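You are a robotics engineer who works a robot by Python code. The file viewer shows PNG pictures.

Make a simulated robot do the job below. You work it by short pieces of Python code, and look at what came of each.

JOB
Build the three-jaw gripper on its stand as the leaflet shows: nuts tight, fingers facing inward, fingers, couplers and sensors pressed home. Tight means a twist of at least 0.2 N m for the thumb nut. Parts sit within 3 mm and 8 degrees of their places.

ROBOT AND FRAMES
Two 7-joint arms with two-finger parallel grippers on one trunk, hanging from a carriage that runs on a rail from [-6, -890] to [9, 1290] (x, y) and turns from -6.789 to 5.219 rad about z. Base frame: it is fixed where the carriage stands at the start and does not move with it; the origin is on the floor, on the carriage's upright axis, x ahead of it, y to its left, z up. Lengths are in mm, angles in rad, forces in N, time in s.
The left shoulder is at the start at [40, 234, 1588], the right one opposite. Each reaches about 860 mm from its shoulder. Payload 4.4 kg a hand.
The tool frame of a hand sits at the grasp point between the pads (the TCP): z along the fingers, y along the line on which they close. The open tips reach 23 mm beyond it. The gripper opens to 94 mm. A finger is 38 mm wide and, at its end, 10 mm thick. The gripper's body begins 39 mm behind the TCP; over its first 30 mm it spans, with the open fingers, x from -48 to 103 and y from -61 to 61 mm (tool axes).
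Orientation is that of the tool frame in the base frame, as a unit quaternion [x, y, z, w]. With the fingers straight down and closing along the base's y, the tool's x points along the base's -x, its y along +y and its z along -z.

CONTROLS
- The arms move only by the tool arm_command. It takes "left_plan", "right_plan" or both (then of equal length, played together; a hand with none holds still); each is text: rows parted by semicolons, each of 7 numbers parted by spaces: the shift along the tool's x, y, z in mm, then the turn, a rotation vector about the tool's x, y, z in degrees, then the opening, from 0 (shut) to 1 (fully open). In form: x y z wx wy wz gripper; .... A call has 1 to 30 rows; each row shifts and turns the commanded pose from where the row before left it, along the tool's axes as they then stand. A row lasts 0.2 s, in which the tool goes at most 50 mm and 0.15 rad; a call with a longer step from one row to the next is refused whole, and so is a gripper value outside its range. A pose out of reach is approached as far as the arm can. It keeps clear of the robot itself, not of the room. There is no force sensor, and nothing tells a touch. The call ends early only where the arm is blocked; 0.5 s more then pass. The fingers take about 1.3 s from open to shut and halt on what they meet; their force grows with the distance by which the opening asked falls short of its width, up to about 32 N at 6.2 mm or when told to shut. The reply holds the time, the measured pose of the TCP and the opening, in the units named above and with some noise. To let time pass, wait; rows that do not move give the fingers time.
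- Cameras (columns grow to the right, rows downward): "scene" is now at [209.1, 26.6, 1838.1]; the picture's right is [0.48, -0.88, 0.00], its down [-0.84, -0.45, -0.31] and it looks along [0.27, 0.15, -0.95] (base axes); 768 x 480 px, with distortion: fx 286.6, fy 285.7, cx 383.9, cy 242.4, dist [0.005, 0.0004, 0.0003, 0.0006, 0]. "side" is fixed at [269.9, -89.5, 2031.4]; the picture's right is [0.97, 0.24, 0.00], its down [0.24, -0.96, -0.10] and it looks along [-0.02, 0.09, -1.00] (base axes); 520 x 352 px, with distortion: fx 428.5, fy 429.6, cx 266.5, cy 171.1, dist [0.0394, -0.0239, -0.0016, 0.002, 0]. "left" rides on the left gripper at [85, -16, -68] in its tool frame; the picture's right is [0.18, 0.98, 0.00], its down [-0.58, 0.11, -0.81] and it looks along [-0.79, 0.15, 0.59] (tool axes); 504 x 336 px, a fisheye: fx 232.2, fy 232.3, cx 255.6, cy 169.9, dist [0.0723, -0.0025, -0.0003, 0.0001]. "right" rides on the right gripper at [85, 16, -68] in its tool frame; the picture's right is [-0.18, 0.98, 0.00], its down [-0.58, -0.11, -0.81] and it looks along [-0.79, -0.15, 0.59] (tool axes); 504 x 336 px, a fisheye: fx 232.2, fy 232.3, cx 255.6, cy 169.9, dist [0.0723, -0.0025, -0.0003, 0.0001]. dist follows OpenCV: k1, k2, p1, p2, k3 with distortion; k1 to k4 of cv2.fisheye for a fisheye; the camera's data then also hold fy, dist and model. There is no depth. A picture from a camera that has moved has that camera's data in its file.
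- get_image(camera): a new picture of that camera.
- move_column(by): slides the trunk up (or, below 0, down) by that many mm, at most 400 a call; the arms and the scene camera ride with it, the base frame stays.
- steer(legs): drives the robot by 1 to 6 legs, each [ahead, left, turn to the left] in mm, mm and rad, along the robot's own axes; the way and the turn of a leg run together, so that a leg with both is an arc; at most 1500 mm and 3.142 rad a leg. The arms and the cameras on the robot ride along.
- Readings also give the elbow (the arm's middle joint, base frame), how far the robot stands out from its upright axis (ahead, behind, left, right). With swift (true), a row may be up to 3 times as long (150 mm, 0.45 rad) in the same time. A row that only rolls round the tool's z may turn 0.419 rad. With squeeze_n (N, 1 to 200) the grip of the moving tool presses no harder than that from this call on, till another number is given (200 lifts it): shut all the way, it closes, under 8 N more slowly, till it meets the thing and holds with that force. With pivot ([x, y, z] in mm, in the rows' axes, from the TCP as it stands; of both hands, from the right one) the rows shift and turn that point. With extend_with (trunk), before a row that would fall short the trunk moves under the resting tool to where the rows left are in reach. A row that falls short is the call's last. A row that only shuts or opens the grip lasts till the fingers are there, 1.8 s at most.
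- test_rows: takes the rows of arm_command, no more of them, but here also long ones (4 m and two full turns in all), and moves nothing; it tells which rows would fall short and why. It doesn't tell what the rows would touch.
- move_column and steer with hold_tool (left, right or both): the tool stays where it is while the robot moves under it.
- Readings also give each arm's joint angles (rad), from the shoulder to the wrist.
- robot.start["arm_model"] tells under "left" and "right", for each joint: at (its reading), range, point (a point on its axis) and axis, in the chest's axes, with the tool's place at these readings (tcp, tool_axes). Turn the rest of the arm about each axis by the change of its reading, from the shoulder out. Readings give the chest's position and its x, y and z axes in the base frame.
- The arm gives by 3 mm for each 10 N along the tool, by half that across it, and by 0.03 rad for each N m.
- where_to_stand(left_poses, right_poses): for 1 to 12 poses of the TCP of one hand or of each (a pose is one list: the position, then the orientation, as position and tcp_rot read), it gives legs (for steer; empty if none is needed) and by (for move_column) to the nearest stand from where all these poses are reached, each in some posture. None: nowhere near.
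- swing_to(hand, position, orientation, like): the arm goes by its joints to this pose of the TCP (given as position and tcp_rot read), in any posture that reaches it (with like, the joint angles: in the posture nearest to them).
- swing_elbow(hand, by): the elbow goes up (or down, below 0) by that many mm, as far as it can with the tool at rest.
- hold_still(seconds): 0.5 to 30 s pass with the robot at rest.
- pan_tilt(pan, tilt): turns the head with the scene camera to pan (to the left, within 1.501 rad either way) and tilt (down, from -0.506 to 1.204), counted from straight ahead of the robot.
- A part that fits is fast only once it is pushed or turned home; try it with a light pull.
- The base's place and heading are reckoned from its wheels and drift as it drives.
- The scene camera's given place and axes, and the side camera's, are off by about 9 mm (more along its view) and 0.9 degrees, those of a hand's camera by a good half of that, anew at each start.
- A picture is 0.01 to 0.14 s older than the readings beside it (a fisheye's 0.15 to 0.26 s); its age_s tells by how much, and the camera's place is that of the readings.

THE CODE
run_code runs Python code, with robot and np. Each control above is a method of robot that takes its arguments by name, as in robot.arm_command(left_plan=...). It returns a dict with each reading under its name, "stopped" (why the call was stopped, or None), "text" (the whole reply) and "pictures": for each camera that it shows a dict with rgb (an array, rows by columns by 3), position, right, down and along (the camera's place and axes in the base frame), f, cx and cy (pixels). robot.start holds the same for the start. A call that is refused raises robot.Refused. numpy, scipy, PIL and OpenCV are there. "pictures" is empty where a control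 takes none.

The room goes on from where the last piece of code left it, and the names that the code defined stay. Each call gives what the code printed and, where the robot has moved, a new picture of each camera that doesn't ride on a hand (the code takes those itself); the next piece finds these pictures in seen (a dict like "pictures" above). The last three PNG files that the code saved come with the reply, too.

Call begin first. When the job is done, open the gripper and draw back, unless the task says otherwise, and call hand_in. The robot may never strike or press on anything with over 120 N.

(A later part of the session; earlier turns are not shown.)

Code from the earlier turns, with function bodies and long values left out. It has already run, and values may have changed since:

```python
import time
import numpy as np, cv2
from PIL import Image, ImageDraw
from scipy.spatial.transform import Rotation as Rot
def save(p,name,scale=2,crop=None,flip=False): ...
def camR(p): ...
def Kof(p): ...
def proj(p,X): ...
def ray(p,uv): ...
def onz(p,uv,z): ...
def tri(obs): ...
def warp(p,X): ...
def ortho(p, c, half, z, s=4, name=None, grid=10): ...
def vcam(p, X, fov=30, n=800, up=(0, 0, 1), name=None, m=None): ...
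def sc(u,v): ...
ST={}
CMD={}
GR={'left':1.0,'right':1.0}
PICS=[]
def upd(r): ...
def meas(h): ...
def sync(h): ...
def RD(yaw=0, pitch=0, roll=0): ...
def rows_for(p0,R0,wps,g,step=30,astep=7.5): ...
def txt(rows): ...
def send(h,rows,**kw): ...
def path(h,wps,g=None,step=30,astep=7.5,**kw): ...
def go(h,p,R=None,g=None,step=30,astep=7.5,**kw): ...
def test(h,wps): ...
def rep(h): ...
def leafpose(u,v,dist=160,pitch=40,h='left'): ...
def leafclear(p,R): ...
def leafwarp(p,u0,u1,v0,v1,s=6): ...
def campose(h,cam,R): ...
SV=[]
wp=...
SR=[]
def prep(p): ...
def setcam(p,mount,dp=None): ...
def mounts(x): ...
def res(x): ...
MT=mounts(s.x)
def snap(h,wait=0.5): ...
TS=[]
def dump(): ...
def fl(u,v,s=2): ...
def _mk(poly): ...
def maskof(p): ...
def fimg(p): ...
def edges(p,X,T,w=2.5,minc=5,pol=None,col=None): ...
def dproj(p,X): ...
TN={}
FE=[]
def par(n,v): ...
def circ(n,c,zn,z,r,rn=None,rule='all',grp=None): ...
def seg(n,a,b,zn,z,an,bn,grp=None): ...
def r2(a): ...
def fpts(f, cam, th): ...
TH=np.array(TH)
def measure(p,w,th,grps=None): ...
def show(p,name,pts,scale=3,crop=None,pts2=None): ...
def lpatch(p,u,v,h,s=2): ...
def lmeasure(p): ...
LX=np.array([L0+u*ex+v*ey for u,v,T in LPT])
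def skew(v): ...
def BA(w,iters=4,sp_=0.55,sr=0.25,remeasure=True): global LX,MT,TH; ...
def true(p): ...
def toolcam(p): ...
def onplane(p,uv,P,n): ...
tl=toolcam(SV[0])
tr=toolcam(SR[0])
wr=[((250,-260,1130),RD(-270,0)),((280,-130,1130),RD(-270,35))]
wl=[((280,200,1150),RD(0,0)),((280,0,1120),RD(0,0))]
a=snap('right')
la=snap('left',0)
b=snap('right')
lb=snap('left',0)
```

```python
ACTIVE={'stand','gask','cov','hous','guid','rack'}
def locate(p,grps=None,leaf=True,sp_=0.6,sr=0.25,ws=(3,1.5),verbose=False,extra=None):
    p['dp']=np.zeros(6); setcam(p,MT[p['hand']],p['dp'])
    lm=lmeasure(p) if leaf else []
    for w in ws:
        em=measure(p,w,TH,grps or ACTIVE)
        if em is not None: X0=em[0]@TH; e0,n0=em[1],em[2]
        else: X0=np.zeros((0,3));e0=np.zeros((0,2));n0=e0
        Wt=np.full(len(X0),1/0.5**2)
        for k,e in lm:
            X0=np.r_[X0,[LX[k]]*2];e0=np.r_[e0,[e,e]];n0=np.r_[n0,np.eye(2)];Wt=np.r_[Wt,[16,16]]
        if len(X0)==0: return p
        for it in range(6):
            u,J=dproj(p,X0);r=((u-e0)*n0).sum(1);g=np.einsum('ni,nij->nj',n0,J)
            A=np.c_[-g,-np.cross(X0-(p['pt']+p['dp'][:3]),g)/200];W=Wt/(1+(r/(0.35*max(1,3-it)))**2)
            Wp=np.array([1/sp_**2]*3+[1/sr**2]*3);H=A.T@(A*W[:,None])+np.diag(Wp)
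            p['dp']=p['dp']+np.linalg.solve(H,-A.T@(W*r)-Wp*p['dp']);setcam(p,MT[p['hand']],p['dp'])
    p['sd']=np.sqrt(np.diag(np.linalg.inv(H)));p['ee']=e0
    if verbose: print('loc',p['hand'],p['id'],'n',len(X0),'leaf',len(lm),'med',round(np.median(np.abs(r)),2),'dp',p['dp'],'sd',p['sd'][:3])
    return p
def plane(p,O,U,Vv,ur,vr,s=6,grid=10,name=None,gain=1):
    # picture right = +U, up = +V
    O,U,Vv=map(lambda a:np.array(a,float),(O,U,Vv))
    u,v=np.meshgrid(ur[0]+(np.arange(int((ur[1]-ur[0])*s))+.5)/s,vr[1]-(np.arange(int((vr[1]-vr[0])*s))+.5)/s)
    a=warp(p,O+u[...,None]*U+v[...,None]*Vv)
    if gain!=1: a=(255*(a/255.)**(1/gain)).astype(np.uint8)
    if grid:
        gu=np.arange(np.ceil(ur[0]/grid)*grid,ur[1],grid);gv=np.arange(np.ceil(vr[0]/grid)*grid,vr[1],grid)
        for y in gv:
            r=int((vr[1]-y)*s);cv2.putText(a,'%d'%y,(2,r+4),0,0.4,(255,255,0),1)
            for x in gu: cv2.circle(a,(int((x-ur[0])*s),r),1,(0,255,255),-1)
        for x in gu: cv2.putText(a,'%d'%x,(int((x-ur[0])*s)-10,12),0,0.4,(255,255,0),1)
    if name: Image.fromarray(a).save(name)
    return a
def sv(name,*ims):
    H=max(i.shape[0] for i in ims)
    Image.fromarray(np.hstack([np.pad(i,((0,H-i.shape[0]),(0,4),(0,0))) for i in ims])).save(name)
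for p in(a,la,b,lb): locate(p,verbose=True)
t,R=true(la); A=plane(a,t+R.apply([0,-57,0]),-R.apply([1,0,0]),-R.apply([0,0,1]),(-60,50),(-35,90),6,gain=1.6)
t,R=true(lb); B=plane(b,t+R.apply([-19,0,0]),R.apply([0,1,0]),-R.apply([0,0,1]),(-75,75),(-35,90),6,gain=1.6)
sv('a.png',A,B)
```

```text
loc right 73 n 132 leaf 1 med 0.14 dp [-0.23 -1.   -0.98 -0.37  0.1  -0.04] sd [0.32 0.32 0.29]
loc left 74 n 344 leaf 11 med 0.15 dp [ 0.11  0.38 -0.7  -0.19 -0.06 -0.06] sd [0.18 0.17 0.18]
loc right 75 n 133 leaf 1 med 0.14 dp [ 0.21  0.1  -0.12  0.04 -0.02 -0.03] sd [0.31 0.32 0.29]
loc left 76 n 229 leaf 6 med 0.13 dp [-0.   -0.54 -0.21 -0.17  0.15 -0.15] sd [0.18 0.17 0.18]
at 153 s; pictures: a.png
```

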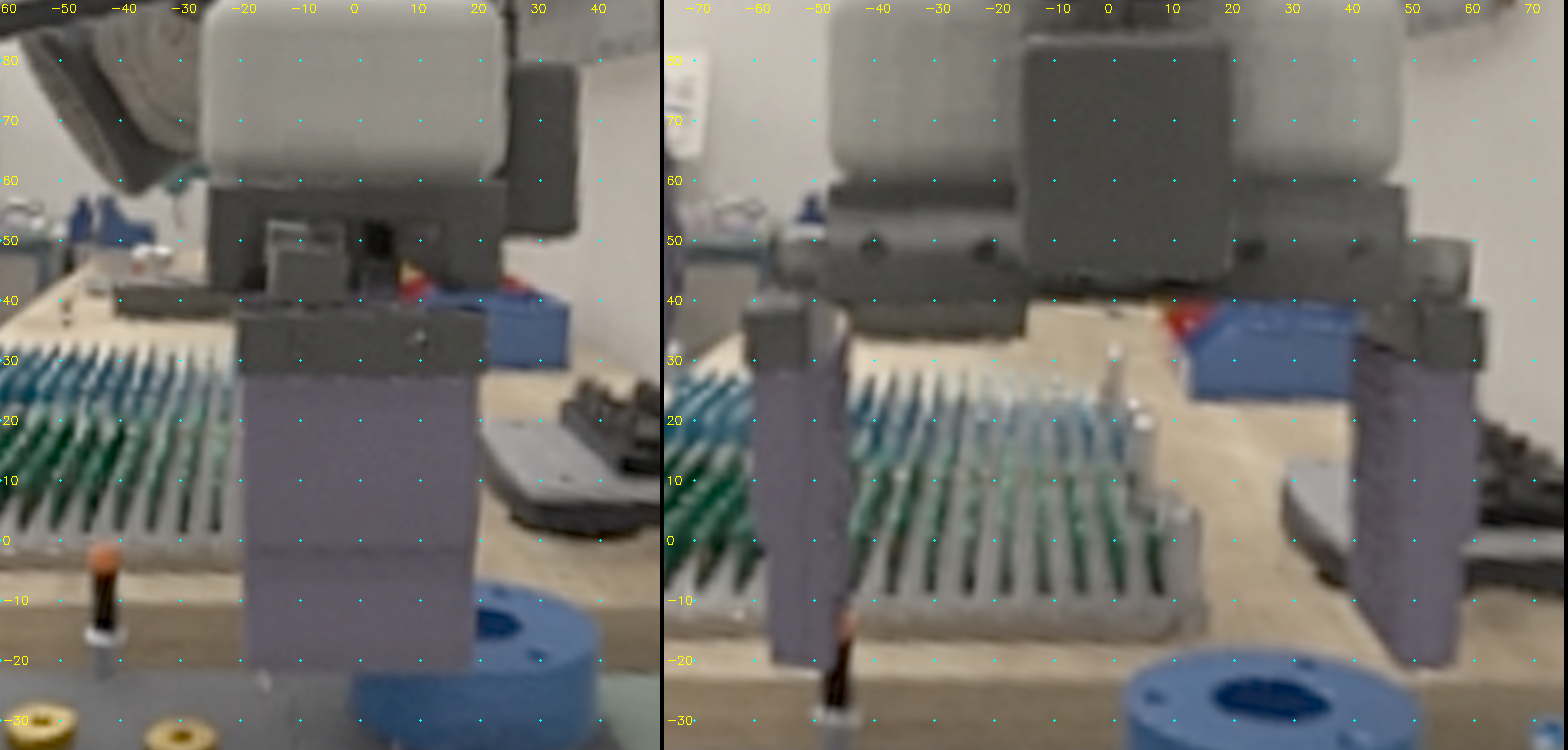

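```python
print(test('left',[((213,-231,1100),RD(-90)),((213,-231,970),RD(-90))]))
print(test('left',[((153,-231,1100),RD(-90)),((153,-231,970),RD(-90)),((183,-310,970),RD(-90))]))
print(test('left',[((183,-231,1100),RD(0)),((183,-231,970),RD(0)),((104,-260,970),RD(0))]))
A=plane(a,(355,48,0),(1,0,0),(0,0,1),(-70,70),(865,925),6,gain=1.5)
sv('a.png',A)
for p in [SR[13],SV[11],SV[14]]: locate(p)
print('mat screw',tri([(SV[11],fl(583,659)),(SV[9],fl(562,264)),(SR[13],fl(347,393)),(SV[20],fl(891,380))]))
print('leaf corner',tri([(SR[13],fl(814,458)),(SV[11],fl(192,385)),(SV[0],fl(574,289)),(SV[2],fl(845,263))]))
print('mat corner top',tri([(SV[11],fl(283,499)),(SV[20],fl(612,285)),(SV[0],fl(428,450)),(SV[2],fl(783,426)),(SR[13],fl(607,414))]))
print('stud tops',tri([(SR[13],fl(546,356)),(SV[11],fl(393,286)),(SV[14],fl(504,453)),(SR[1],fl(418,386))]),tri([(SR[13],fl(415,428)),(SV[11],fl(516,265)),(SV[14],fl(451,317)),(SR[1],fl(533,525))]))
print('boss',tri([(SR[13],fl(515,515)),(SV[11],fl(454,354)),(SV[14],fl(446,477)),(SR[1],fl(501,475))]))
```

```text
left hand would fall short: row 1, 2 (row 1: the arm would meet the other arm; short by 159.0 mm and 0.0 rad; the last pose is in reach with the trunk moved by -400.0 mm; with extend_with the robot looks for a place from which the rows are in reach)
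left hand would fall short: row 1, 2, 3 (row 1: the arm would meet the other arm; short by 138.0 mm and 0.0 rad; no clear posture reaches the last pose from here; with extend_with the robot looks for a place from which the rows are in reach)
left hand would fall short: row 1, 2, 3 (row 1: the arm would meet the other arm; short by 161.0 mm and 0.925 rad; no clear posture reaches the last pose from here; it does with the tool turned by [-0.524, 0.0, 0.0] rad about the base axes; with extend_with the robot looks for a place from which the rows are in reach)
mat screw (array([ 77.28, -67.54, 889.52]), array([0.44, 0.68, 0.39, 0.69]))
leaf corner (array([ 428.38, -209.78,  885.64]), array([1.22, 1.52, 1.27, 0.99]))
mat corner top (array([ 280.05, -126.9 ,  887.02]), array([1.74, 0.17, 1.48, 0.76, 1.43]))
stud tops (array([ 203.55, -196.04, 1015.8 ]), array([0.37, 0.3 , 0.23, 0.4 ])) (array([ 142.13, -230.48, 1016.1 ]), array([0.35, 0.55, 0.32, 0.47]))
boss (array([ 183.3 , -231.36,  942.62]), array([0.34, 0.45, 0.32, 0.07]))
at 153 s; pictures: scene, side, a.png
```

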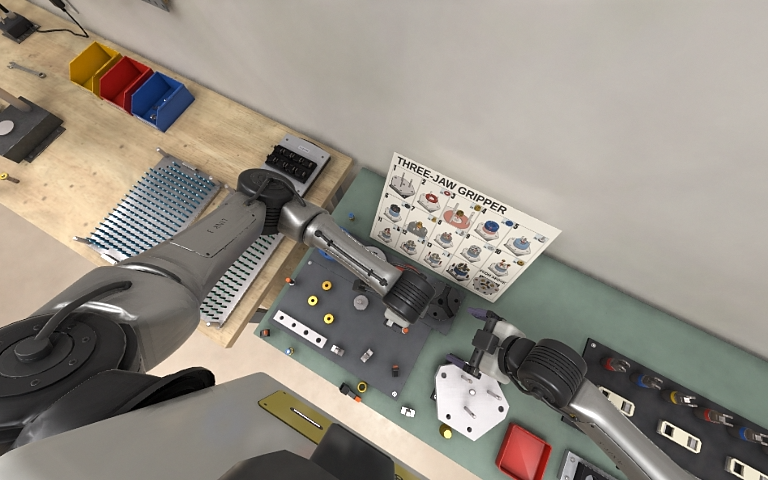

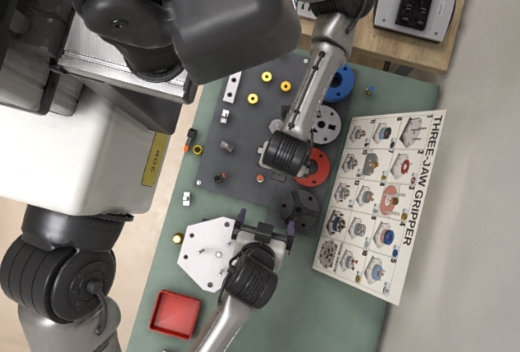

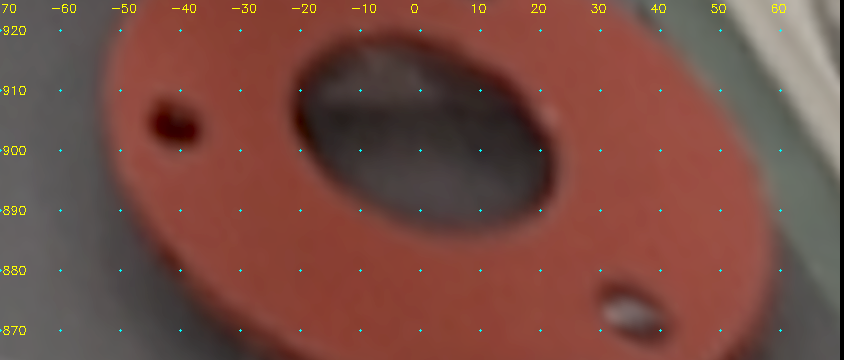

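```python
go('right',(280,-420,1130),RD(-270,35))
print(test('left',[((213,-231,1100),RD(-90)),((213,-231,970),RD(-90))]))
print(test('left',[((153,-231,1100),RD(-90)),((153,-231,970),RD(-90)),((183,-310,970),RD(-90))]))
print(test('left',[((183,-231,1100),RD(0)),((183,-231,970),RD(0)),((104,-260,970),RD(0))]))
print(ST['text'])
```

```text
left hand would fall short: row 2 (row 2: the arm would meet the robot's body; short by 32.0 mm and 0.0 rad; the last pose is in reach with the trunk moved by -50.0 mm; with extend_with the robot looks for a place from which the rows are in reach)
left hand would fall short: row 2, 3 (row 2: the arm would meet the robot's body; short by 118.0 mm and 0.0 rad; no clear posture reaches the last pose from here; with extend_with the robot looks for a place from which the rows are in reach)
left hand would fall short: row 2, 3 (row 2: the arm would meet the robot's body; short by 53.0 mm and 0.0 rad; no clear posture reaches the last pose from here; it does with the tool turned by [-0.524, 0.0, 0.0] rad about the base axes; with extend_with the robot looks for a place from which the rows are in reach)
time: 155.6
left_position: [280.1, 19.7, 1067.3]
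left_tcp_rot: [0.708, 0.706, 0.002, 0.001]
left_finger_gap: 93.9
left_joint angles: [0.836, 0.384, -1.665, 2.077, 0.794, -1.593, 0.147]
left_elbow: [303.8, 347.8, 1245.3]
right_position: [280.8, -420.4, 1131.4]
right_tcp_rot: [-0.674, 0.676, 0.211, 0.213]
right_finger_gap: 94.2
right_joint angles: [0.29, 1.62, -1.061, 2.009, -1.063, 0.717, 1.487]
right_elbow: [58.4, -609.9, 1481.8]
right joints allow a turn about the tool's z of: [1.396, -4.363]
trunk travel left (down, up): [-625.0, 145.0]
robot x, y, heading: [-1.6, -2.0, 0.002]
stands out: [380.0, 94.0, 407.0, 676.0]
chest position: [-0.6, -0.6, 1487.5]
chest axes: [[1.0, 0.0, 0.0], [0.0, 1.0, 0.0001], [0.0, -0.0001, 1.0]]
head pan, tilt: [0.496, 1.253]
at 156 s; pictures: scene, side
```

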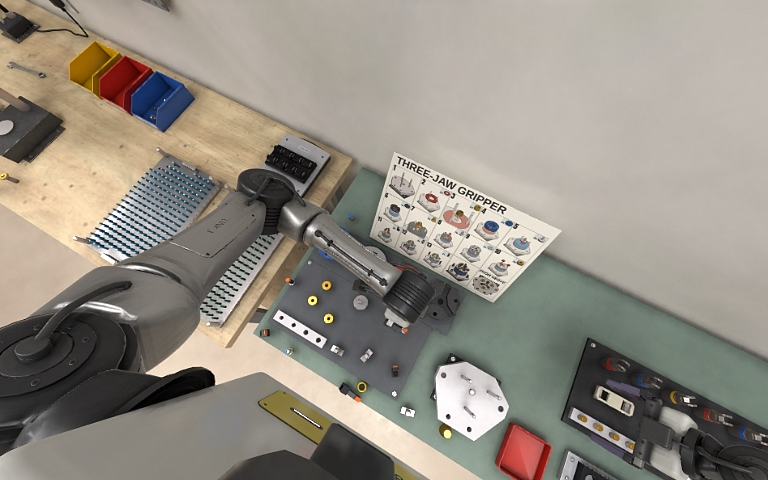

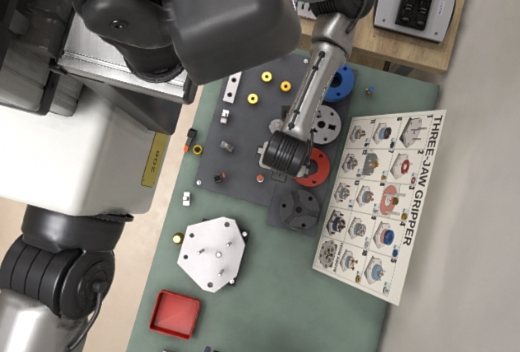

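```python
go('left',(300,120,1090),RD(-90,0))
c0={h:CMD[h] for h in CMD}
r=upd(robot.steer(legs=[[0,-170,0]])); print(r['text'])
for h in CMD:
    sync(h); print(h,CMD[h][0]-c0[h][0],np.degrees((CMD[h][1]*c0[h][1].inv()).as_rotvec()))
print(test('left',[((153,-231,1100),RD(-90)),((153,-231,970),RD(-90)),((183,-310,970),RD(-90)),((104,-260,970),RD(0))]))
print(test('left',[((50,330,1000),RD(-90)),((50,330,920),RD(-90)),((470,290,930),RD(-90))]))
```

```text
time: 158.5
left_position: [299.4, -50.4, 1088.6]
left_tcp_rot: [0.708, 0.706, 0.002, 0.002]
left_finger_gap: 93.9
left_joint angles: [0.885, 0.672, -1.634, 2.217, 0.841, -1.515, 0.012]
left_elbow: [277.2, 275.0, 1287.4]
right_position: [279.4, -589.7, 1131.4]
right_tcp_rot: [-0.674, 0.675, 0.212, 0.212]
right_finger_gap: 94.2
right_joint angles: [0.291, 1.62, -1.061, 2.009, -1.061, 0.719, 1.485]
right_elbow: [57.8, -779.9, 1481.7]
trunk travel left (down, up): [-625.0, 145.0]
robot x, y, heading: [-4.0, -169.2, 0.001]
stands out: [369.0, 94.0, 510.0, 676.0]
chest position: [-0.9, -167.3, 1487.7]
chest axes: [[1.0, -0.0018, 0.0], [0.0018, 1.0, -0.0002], [0.0, 0.0002, 1.0]]
head pan, tilt: [0.496, 1.253]
left [  -0.6 -170.4   -1.4] [ 0.   -0.32 -0.16]
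right [  -0.6 -169.7    1.4] [-0.1   0.02 -0.08]
every row is in reach
every row is in reach
at 158 s; pictures: scene, side
```

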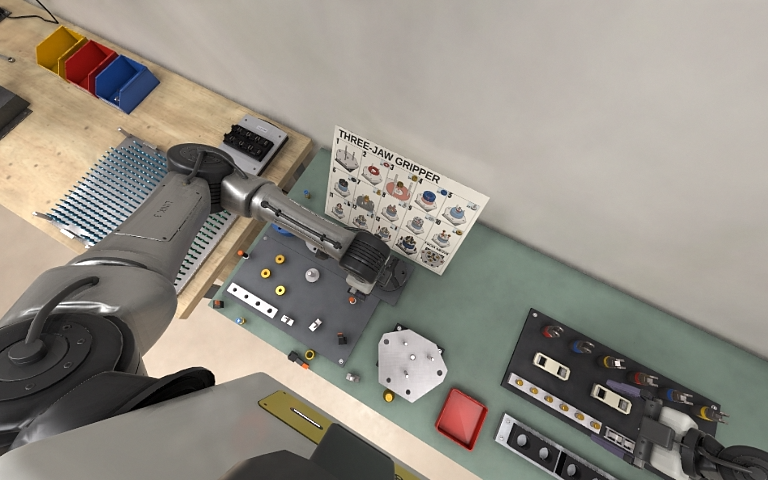

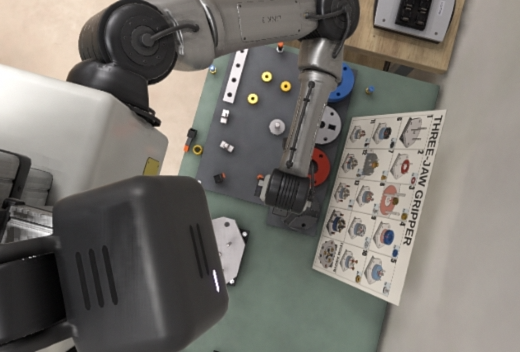

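```python
CMD['left']=(np.array([300,-50,1090.]),RD(-90,0)); CMD['right']=(np.array([280,-590,1130.]),RD(-270,35))
S2=[]
for w in [((330,100,1010),RD(-90,-5)),((330,-30,1010),RD(-90,-5)),((310,-120,1020),RD(-110,10)),((190,-150,1065),RD(-90,0)),((183,-231,1065),RD(-90,0)),((183,-231,1065),RD(-30,0)),((183,-231,1065),RD(-160,0))]:
    if w[0][0]==190: go('left',(300,-120,1065))
    go('left',*w); p=snap('left'); S2.append(p); locate(p,sp_=4,sr=0.8,ws=(7,4,2,1.5),verbose=True); rep('left')
show(S2[0],'a.png',S2[0]['ee'],2);show(S2[4],'b.png',S2[4]['ee'],2);
```

```text
loc left 77 n 226 leaf 3 med 0.16 dp [-0.53 -0.45 -0.88  0.09 -0.05 -0.09] sd [0.26 0.16 0.22]
left pos [ 329.3  100.6 1007. ] err [-0.7  0.6 -3. ] rot err [-0.3  -0.48 -0.1 ] gap 93.9 q [0.822, 0.955, -1.681, 2.005, 0.785, -1.227, -0.316] chest z 1488.3
loc left 78 n 194 leaf 4 med 0.13 dp [-0.82 -0.71 -0.69 -0.08  0.06 -0.12] sd [0.13 0.15 0.14]
left pos [ 332.9  -29.8 1007.1] err [ 2.9  0.2 -2.9] rot err [-0.3  -0.48 -0.1 ] gap 93.9 q [0.82, 0.634, -1.669, 1.953, 0.77, -1.415, -0.12] chest z 1488.0
loc left 79 n 139 leaf 1 med 0.13 dp [ 0.16 -0.61  0.09 -0.28  0.52 -0.07] sd [0.18 0.17 0.19]
left pos [ 309.3 -120.3 1018.5] err [-0.7 -0.3 -1.5] rot err [ 0.07 -0.29  0.08] gap 93.9 q [0.833, 0.513, -1.691, 1.951, 0.841, -1.241, -0.38] chest z 1488.5
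loc left 80 n 201 leaf 6 med 0.12 dp [-0.66  0.15 -0.65 -0.37  0.29 -0.01] sd [0.17 0.17 0.2 ]
left pos [ 189.  -149.  1062.6] err [-1.   1.  -2.4] rot err [-0.16 -0.49  0.16] gap 93.9 q [0.686, 0.361, -1.737, 2.218, 0.618, -1.71, 0.293] chest z 1488.0
loc left 81 n 133 leaf 1 med 0.11 dp [-0.58 -0.8  -0.55  0.29  0.39  0.19] sd [0.25 0.34 0.15]
left pos [ 182.7 -229.7 1064.1] err [-0.3  1.3 -0.9] rot err [-0.16 -0.49  0.08] gap 93.9 q [0.658, 0.133, -1.712, 2.049, 0.637, -1.766, 0.319] chest z 1488.0
loc left 82 n 204 leaf 8 med 0.12 dp [-0.05  0.02 -0.11 -0.5  -0.15 -0.12] sd [0.17 0.21 0.15]
left pos [ 182.2 -230.4 1062.9] err [-0.8  0.6 -2.1] rot err [ 0.11 -0.03 -0.27] gap 93.9 q [0.384, 0.136, -1.466, 2.042, 0.422, -1.92, 1.084] chest z 1488.3
loc left 83 n 148 leaf 0 med 0.11 dp [-1.31 -0.5   0.88  0.11  0.17  0.01] sd [0.31 0.44 0.2 ]
left pos [ 185.3 -231.5 1061.8] err [ 2.3 -0.5 -3.2] rot err [-0.13 -0.6   0.04] gap 93.9 q [0.956, 0.047, -1.977, 2.042, 0.826, -1.522, -0.644] chest z 1488.4
at 173 s; pictures: scene, side, a.png, b.png
```

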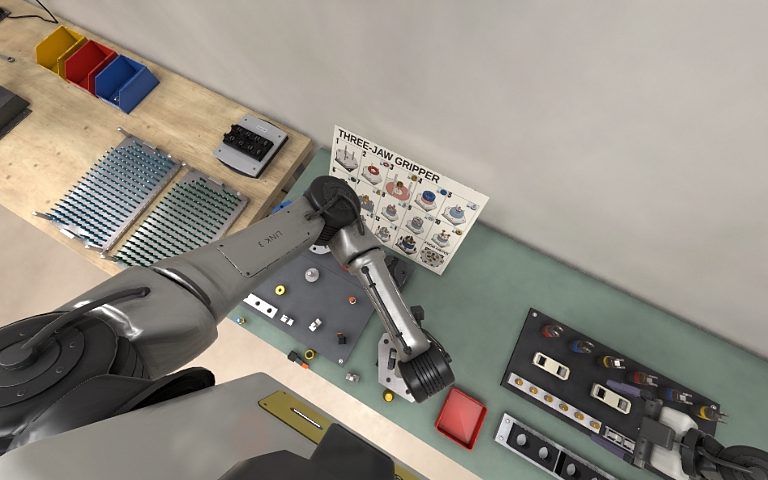

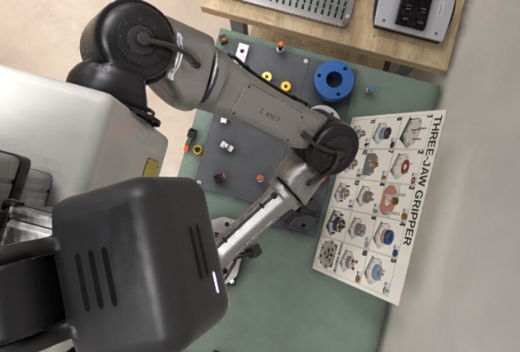

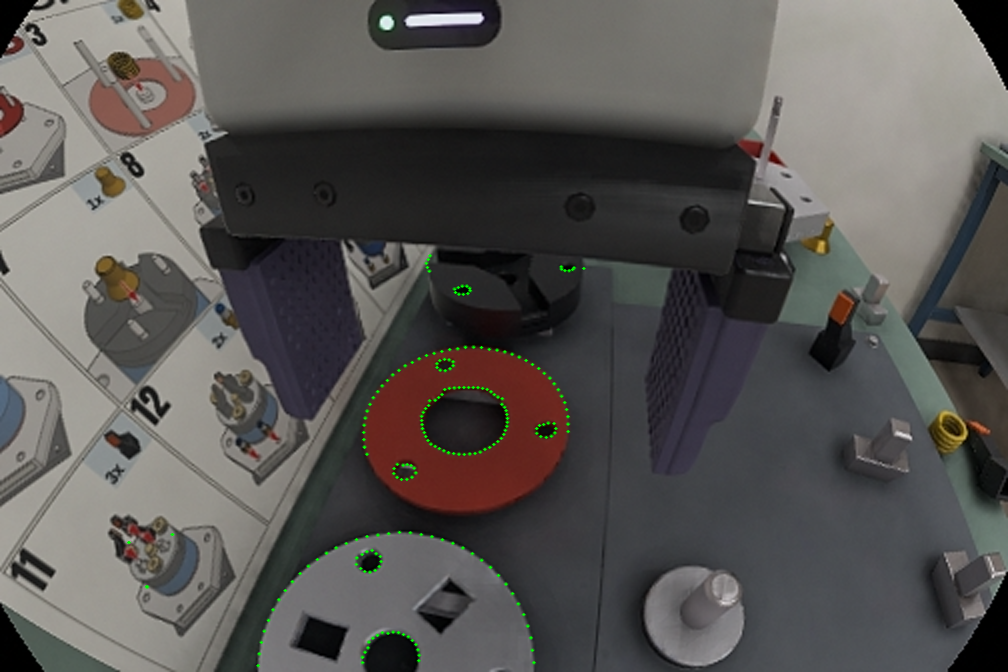

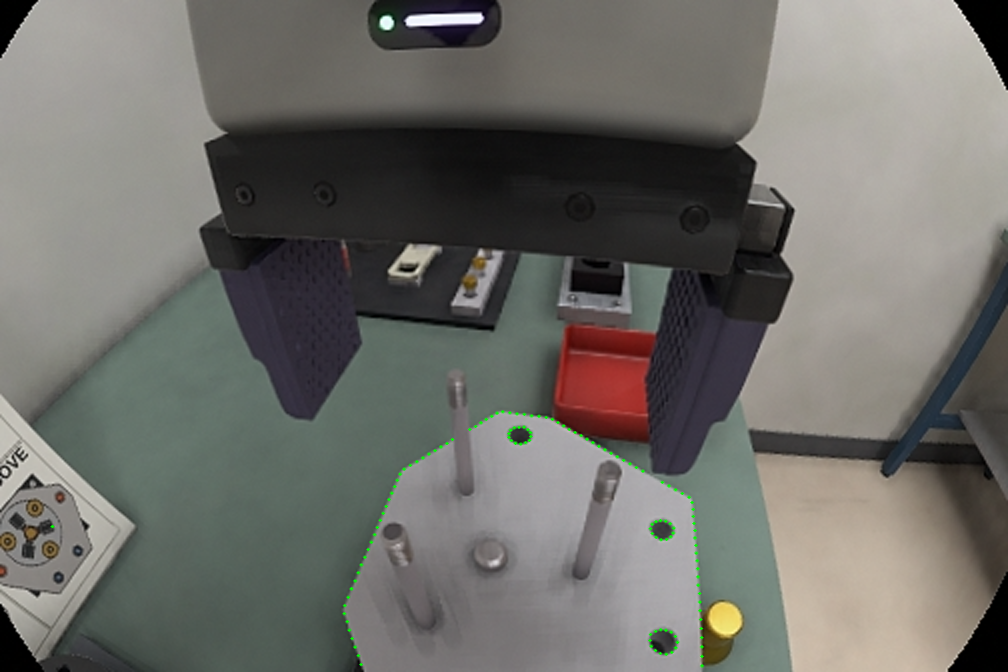

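```python
def oz(p,u,v,z): return onz(p,fl(u,v),z)[:2]
Afl=oz(SV[8],527,637,887);Afr=oz(SV[11],608,641,887);Abr=oz(SV[11],248,557,887);Bfr=oz(SV[11],283,499,887);Bbr=oz(SV[0],469,290,887)
Bbl=oz(SV[5],268,660,887)
print(Afl,Afr,Abr,Bfr,Bbr,Bbl)
RK=[oz(SV[8],*q,899) for q in[(434,584),(498,595),(550,299),(504,296)]];print(RK)
print(oz(SV[9],646,266,883),oz(SV[9],647,650,883),oz(SV[8],640,660,883),oz(SV[11],692,640,883),oz(SV[4],440,265,883),oz(SV[4],310,670,883))
sv('a.png',ortho(SV[8],(130,270),(120,100),887,3,grid=20),ortho(SV[22],(330,270),(120,100),887,3,grid=20))
sv('b.png',ortho(SV[11],(170,-150),(160,130),887,3,grid=20),ortho(SV[14],(170,-200),(160,130),893,3,grid=20))
```

```text
[ 68.75 343.66] [ 65.07 -79.77] [279.77 -80.86] [ 278.01 -126.75] [ 414.33 -128.08] [415.09 341.89]
[array([110.99, 329.44]), array([ 83.47, 328.82]), array([ 82.04, 162.28]), array([109.84, 163.65])]
[ 13.86 -83.34] [ 15.49 173.11] [ 18.55 347.69] [ 17.57 -85.22] [380.85 352.58] [106.43 360.55]
at 173 s; pictures: a.png, b.png
```

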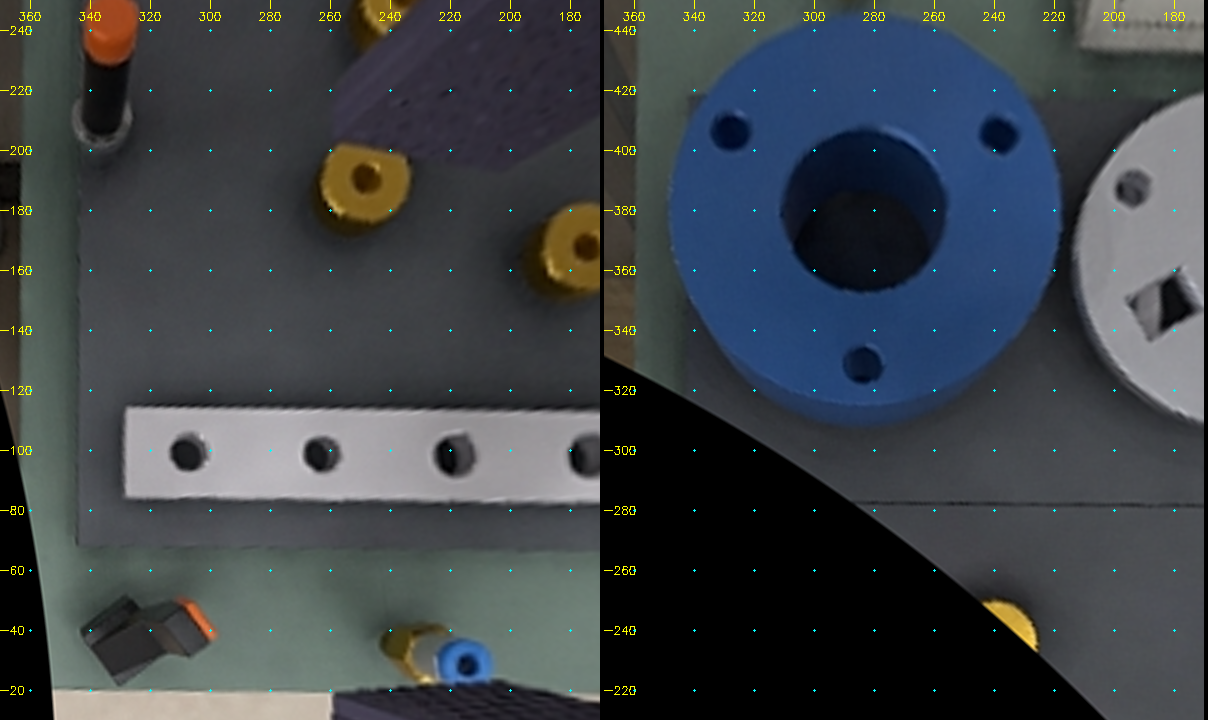

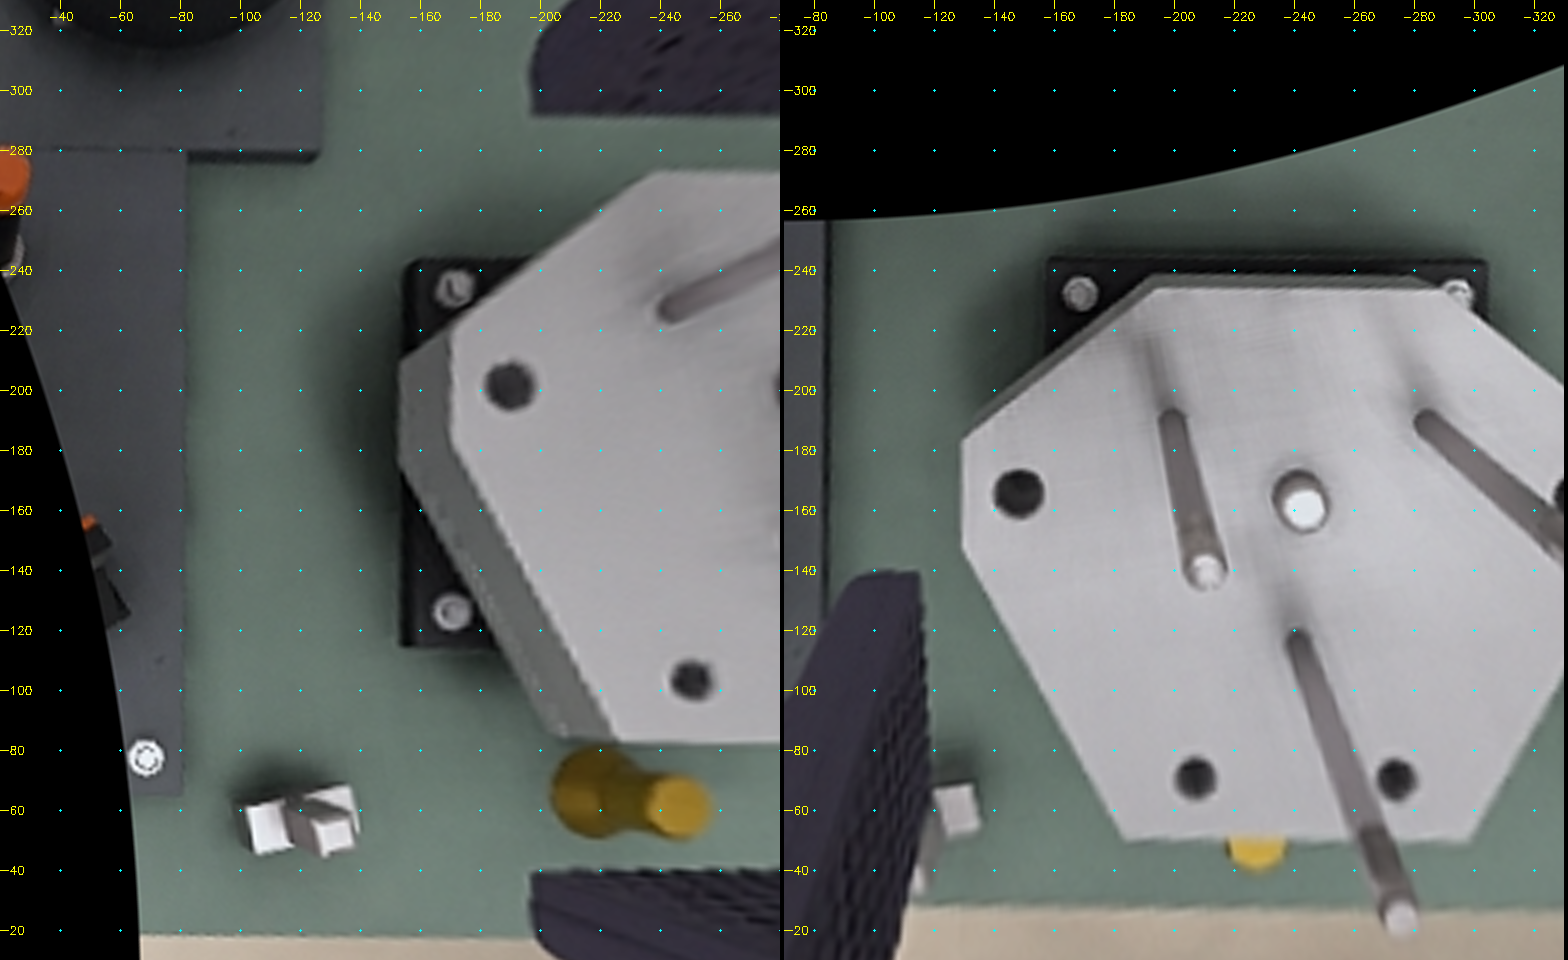

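```python
TH=list(TH)
def segf(n,a,b,zn,z,grp,far=True):
    seg(n,a,b,zn,z,n+'a',n+'b',grp); FE[-1]['far']=far
# counter-clockwise order: outward normal is on the right of a->b
segf('mAf',(68.3,343),(65.3,-79),'matz',887,'mat')
segf('mAr',(65.3,-80),(279,-81.3),'matz',887,'mat')
segf('mBr',(280,-127),(414,-128),'matz',887,'mat')
segf('mBb',(414.3,-127),(417,341),'matz',887,'mat')
segf('mL',(416,341.7),(69,343.7),'matz',887,'mat')
segf('tf1',(19.5,355),(17.5,0),'tabz',883,'table')
segf('tf2',(17.5,0),(15,-400),'tabz',883,'table')
for i in range(4): segf('rks%d'%i,RK[i],RK[(i+1)%4],'rkz',899,'rack',False)
TH=np.array(TH)
_f0=fpts
def fpts(f,cam,th):
    M,T=_f0(f,cam,th)
    if f['k']=='s':
        X=M@th; d=X-cam; D=np.linalg.norm(d,axis=1); k=(D<420)&(-d[:,2]/D>0.4)
        if f.get('far'): k&=(d[:,0]*T[:,1]-d[:,1]*T[:,0])>-3
        if f['grp'] in('mat','table'): k&=np.arange(len(k))%2==0
        M,T=M[k],T[k]
    return M,T
ACTIVE|={'mat','table'}
BP=[p for p in PICS if p['id']<59 or p['id']>=72]
OFF=np.array([-0.5,-0.4,0])
for p in S2: p['pt']=p['pt']+OFF; p['dp'][:3]-=OFF
_prep=prep
def prep(p):
    if 'Rt' in p: return
    _prep(p); p['pt']=p['pt']+OFF
t0=time.time();BA(3,5);BA(1.5,5);print(time.time()-t0)
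def P(*n): return np.array([TH[TN[k]] for k in n])
print({k:float(round(TH[v],2)) for k,v in TN.items() if k.endswith('z') or k[0] in 'mt' or k[:2] in('hL','hR','cL','cR')})
show(SV[8],'a.png',SV[8]['em'][1],2);show(SV[11],'b.png',SV[11]['em'][1],2);
```

```text
med edge 0.13264463509541652 leaf 0.04682877966553178 260 [ 93.95 -21.43 -75.18] [ 94.65  16.95 -74.81] sd [0.1  0.1  0.25 0.05 0.06 0.08 0.16 0.17 0.28 0.08 0.09 0.1 ]
dp std [0.46 0.41 0.41 0.13 0.12 0.15] [array([-0.18,  0.39, -0.3 ]), array([-0.08, -0.01, -0.53])]
med edge 0.1259055610496074 leaf 0.04707519716495767 270 [ 93.97 -21.44 -75.16] [ 94.65  16.95 -74.8 ] sd [0.1  0.1  0.25 0.05 0.06 0.08 0.16 0.17 0.28 0.08 0.09 0.1 ]
dp std [0.46 0.41 0.41 0.13 0.12 0.15] [array([-0.18,  0.39, -0.3 ]), array([-0.08, -0.01, -0.54])]
21.713797092437744
{'stz': 936.2, 'hLx': 183.88, 'hLy': -153.37, 'hRx': 182.69, 'hRy': -309.34, 'cLx': 104.56, 'cLy': -202.8, 'cRx': 104.08, 'cRy': -258.76, 'gaskz': 903.83, 'covz': 905.85, 'housz': 933.85, 'guidz': 922.07, 'rkz': 899.22, 'mAfax': 67.73, 'mAfay': 342.24, 'mAfbx': 64.49, 'mAfby': -83.69, 'matz': 887.94, 'mArax': 65.0, 'mAray': -80.79, 'mArbx': 278.85, 'mArby': -81.92, 'mBrax': 279.81, 'mBray': -127.17, 'mBrbx': 414.07, 'mBrby': -128.34, 'mBbax': 413.97, 'mBbay': -128.16, 'mBbbx': 417.68, 'mBbby': 340.38, 'mLax': 415.56, 'mLay': 342.16, 'mLbx': 67.93, 'mLby': 344.45, 'tf1ax': 18.51, 'tf1ay': 353.69, 'tf1bx': 15.5, 'tf1by': -0.4, 'tabz': 879.25, 'tf2ax': 15.77, 'tf2ay': -2.02, 'tf2bx': 12.73, 'tf2by': -400.87}
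at 173 s; pictures: a.png, b.png
```

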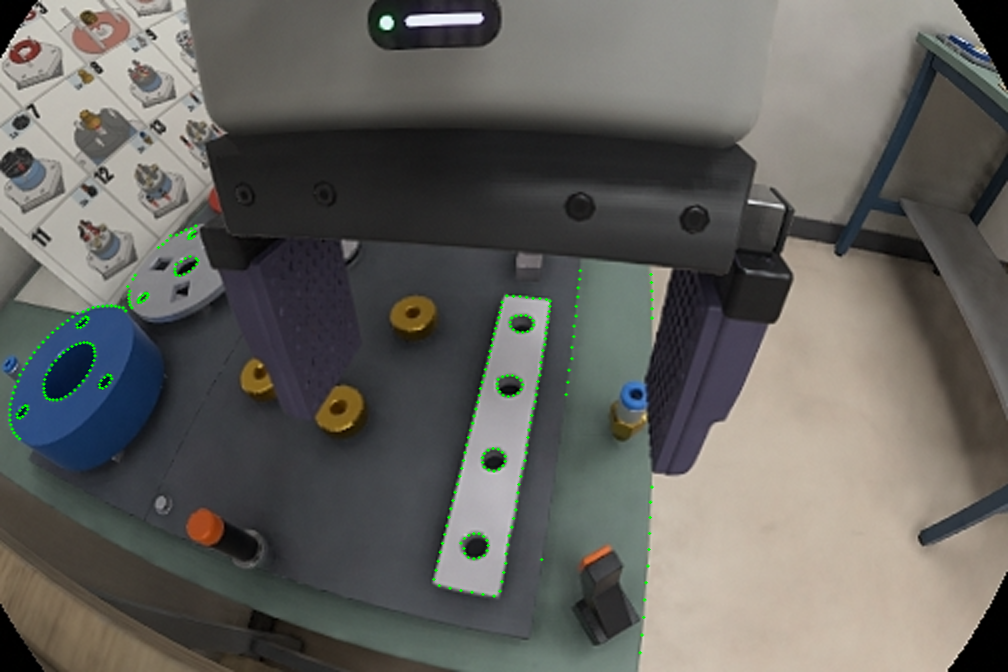

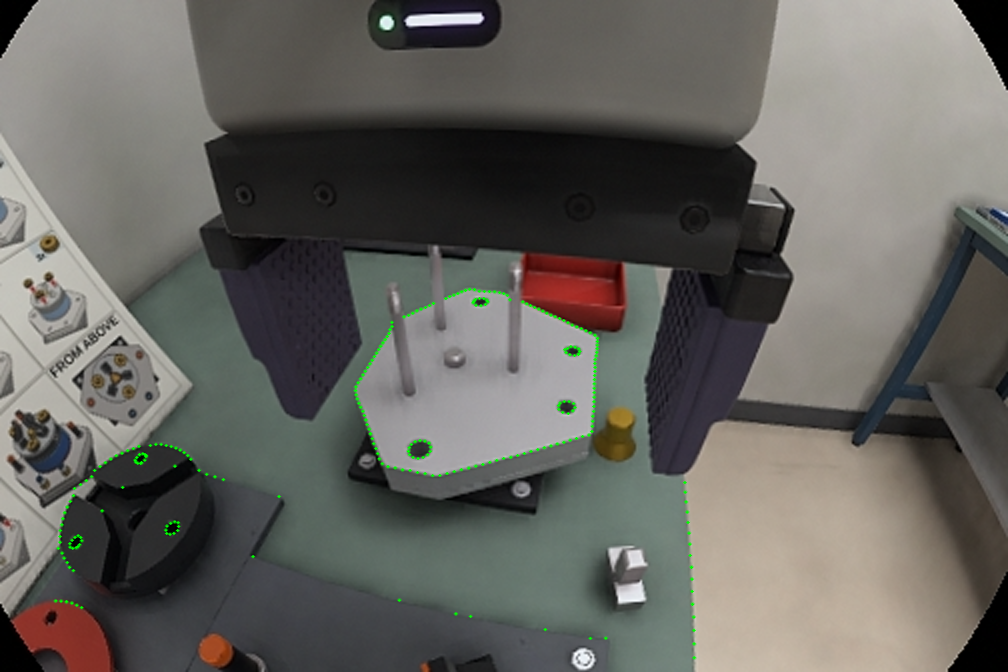

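```python
_body={'left':[(186,0),(777,0),(766,110),(750,145),(756,185),(760,200),(745,272),(670,268),(342,240),(232,238),(216,215),(205,143),(222,130),(200,90)],
'right':[(195,0),(787,0),(778,100),(760,130),(775,140),(776,215),(755,236),(642,238),(312,267),(240,274),(215,225),(213,170),(232,143),(208,110)]}
MBODY={h:_mk(_body[h]) for h in _body}
def box(x,y,z): return np.array([[a,b,c] for a in x for b in y for c in z],float)
def fingerboxes(g):
    o=[]
    for s in(-1,1):
        o+=[box((-19.5,19.5),(s*g/2,s*(g/2+10.5)),(0,22)),box((-20.5,20.5),(s*g/2,s*(g/2+13.5)),(-29,1)),box((-21.5,21.5),(s*g/2,s*(g/2+15)),(-52,-28))]
    return o
def hullmask(p,pts,dil=2):
    m=np.zeros((336,504),np.uint8)
    u=proj(p,pts); cv2.fillConvexPoly(m,cv2.convexHull(u.round().astype(np.int32)),1)
    return cv2.dilate(m,np.ones((2*dil+1,2*dil+1),np.uint8))>0
def mkmask(p,extra=()):
    q=toolcam(p); m=MBODY[p['hand']].copy()
    for b in fingerboxes(p['gap']):
        mid=np.array([(u+v)/2 for u in b for v in b]); m|=hullmask(q,mid)
    p['gmask']=m.copy()
    for b in extra: m|=hullmask(q,b)
    p['mask']=m
HELD={'left':(),'right':()}
def look(h,wait=0.5,verbose=False,**kw):
    p=snap(h,wait); mkmask(p,HELD[h]); locate(p,verbose=verbose,**kw); p['t'],p['Rw']=true(p); return p
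def perr(p,t,R): return p['t']-np.array(t,float),np.degrees((p['Rw']*R.inv()).as_rotvec())
def servo(h,t,R,tol=0.5,atol=0.25,n=4,g=None,step=30,ztol=None,**kw):
    t=np.array(t,float)
    go(h,t,R,g,step)
    for i in range(n):
        p=look(h,**kw); e,a=perr(p,t,R)
        print(' servo',h,'err',e,'rot',a,'sd',p.get('sd',np.zeros(3))[:3])
        if (np.abs(e[:2]).max()<tol and abs(e[2])<(ztol or tol*1.5) and np.abs(a).max()<atol) or i==n-1: break
        k=1 if i==0 else 0.7
        CMD[h]=(t+k*e,Rot.from_rotvec(np.radians(a)*k)*R); go(h,t,R)
    return p
def grip(h,mm=None,sq=None):
    GR[h]=float(np.clip(mm/94,0,1)); kw={} if sq is None else {'squeeze_n':sq}
    r=send(h,[[0,0,0,0,0,0,GR[h]]],**kw); upd(robot.hold_still(seconds=0.5)); print('gap',ST[h+'_finger_gap']); return ST[h+'_finger_gap']
def disc(n):
    H=np.array([P(n+'h%dx'%k,n+'h%dy'%k) for k in range(3)]); c=H.mean(0)
    yaw=np.mean([((np.degrees(np.arctan2(*(H[k]-c)[::-1]))-180-120*k+180)%360)-180 for k in range(3)])
    return c,yaw,P(n+'z')[0],np.linalg.norm(H-c,axis=1)
for n in('gask','cov','hous','guid'): print(n,disc(n),P(n+'x',n+'y'))
hL,hR=P('hLx','hLy'),P('hRx','hRy'); C0=(hL+hR)/2; YS=np.degrees(np.arctan2(*(hL-hR)[::-1]))-90; print(C0,YS)
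go('left',(260,-150,1080),RD(-90)); go('left',(360,30,1000),RD(-90))
grip('left',52)
cg=disc('gask')[0]
p=servo('left',(cg[0]+31,cg[1],945),RD(-90))
a=p['rgb'].copy(); a[p['mask']]=(a[p['mask']]*0.6+[100,0,0]).astype(np.uint8); save(a,'b.png',flip=True); show(p,'a.png',p['ee'],2);
```

```text
gask (array([355.33,  48.51]), np.float64(-0.4251909799895941), np.float64(903.8322565487352), array([41.1 , 41.02, 41.1 ])) [355.55  48.31]
cov (array([356.17, 166.38]), np.float64(-0.5242809417261753), np.float64(905.8502839597854), array([41.05, 40.97, 40.95])) [356.45 166.36]
hous (array([357.14, 284.44]), np.float64(-0.36268334878197567), np.float64(933.8509969927017), array([41.07, 41.09, 41.11])) [357.35 284.47]
guid (array([354.4 , -69.54]), np.float64(-0.3889577245308165), np.float64(922.0710700144195), array([41.03, 40.98, 40.96])) [354.75 -69.71]
[ 183.28 -231.36] -0.4395603254712199
gap 52.5
 servo left err [ 0.45  0.64 -2.46] rot [ 0.01 -0.22 -0.12] sd [0.07 0.09 0.11]
 servo left err [-0.1   0.01  0.39] rot [ 0.09 -0.2  -0.14] sd [0.07 0.11 0.12]
at 181 s; pictures: scene, side, b.png, a.png
```

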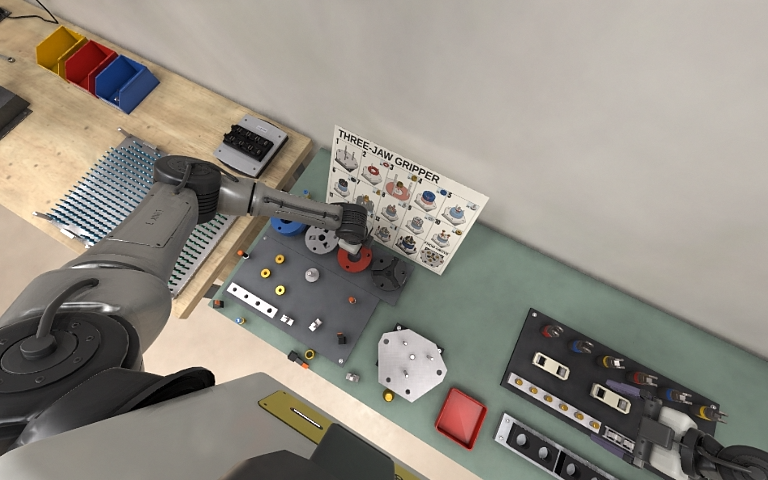

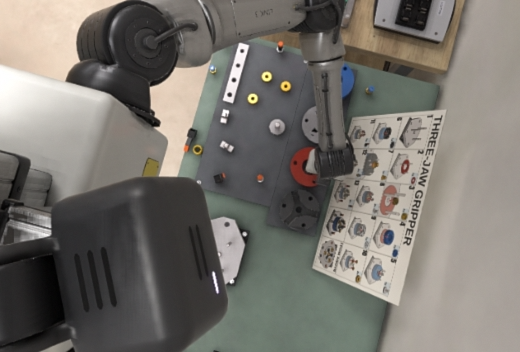

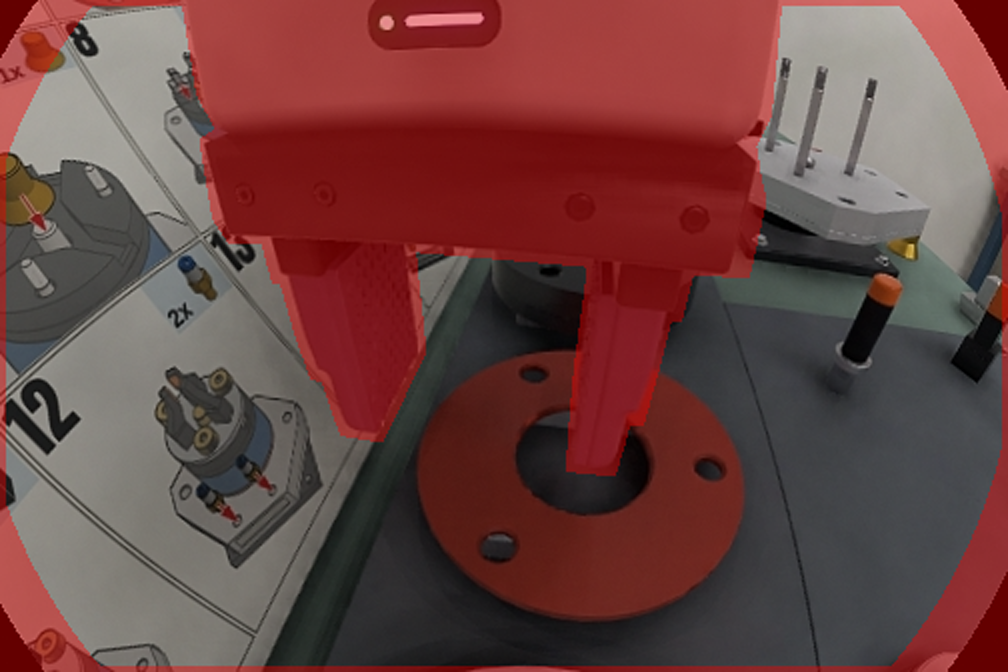

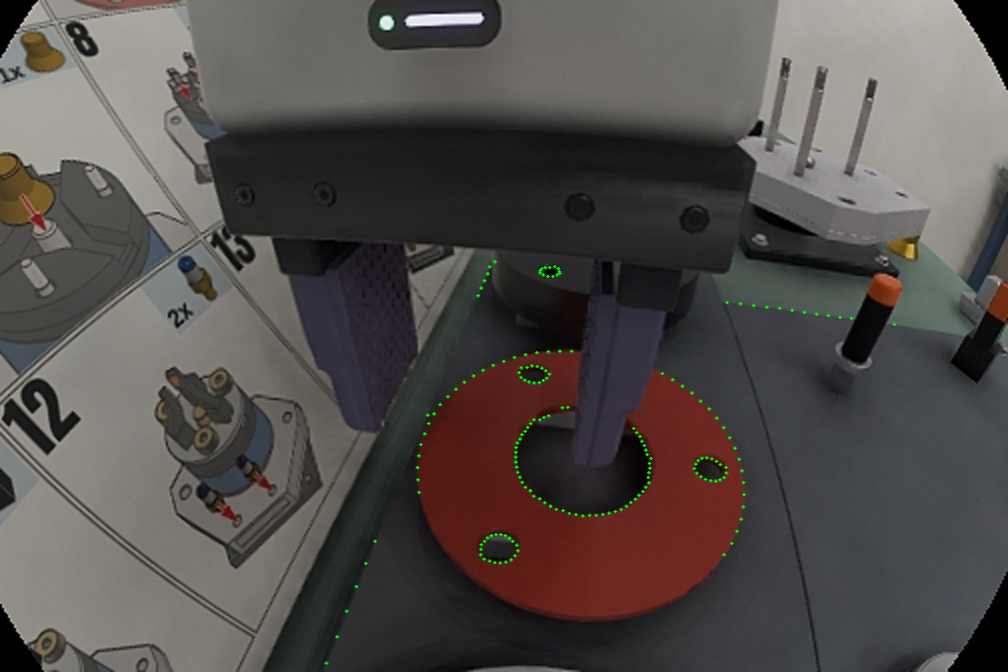

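```python
p=servo('left',(cg[0]+31,cg[1],930),RD(-90),n=2)
p=servo('left',(cg[0]+31,cg[1],917),RD(-90),n=1,step=5)
show(p,'a.png',p['ee'],2);
```

```text
servo left err [ 0.57 -0.79  0.76] rot [ 0.04 -0.19 -0.12] sd [0.06 0.08 0.1 ]
 servo left err [-0.23  0.12 -0.38] rot [-0.04  0.05  0.1 ] sd [0.06 0.08 0.1 ]
 servo left err [-1.07 -0.08  0.12] rot [-0.1   0.07  0.13] sd [0.06 0.07 0.1 ]
at 185 s; pictures: scene, side, a.png
```

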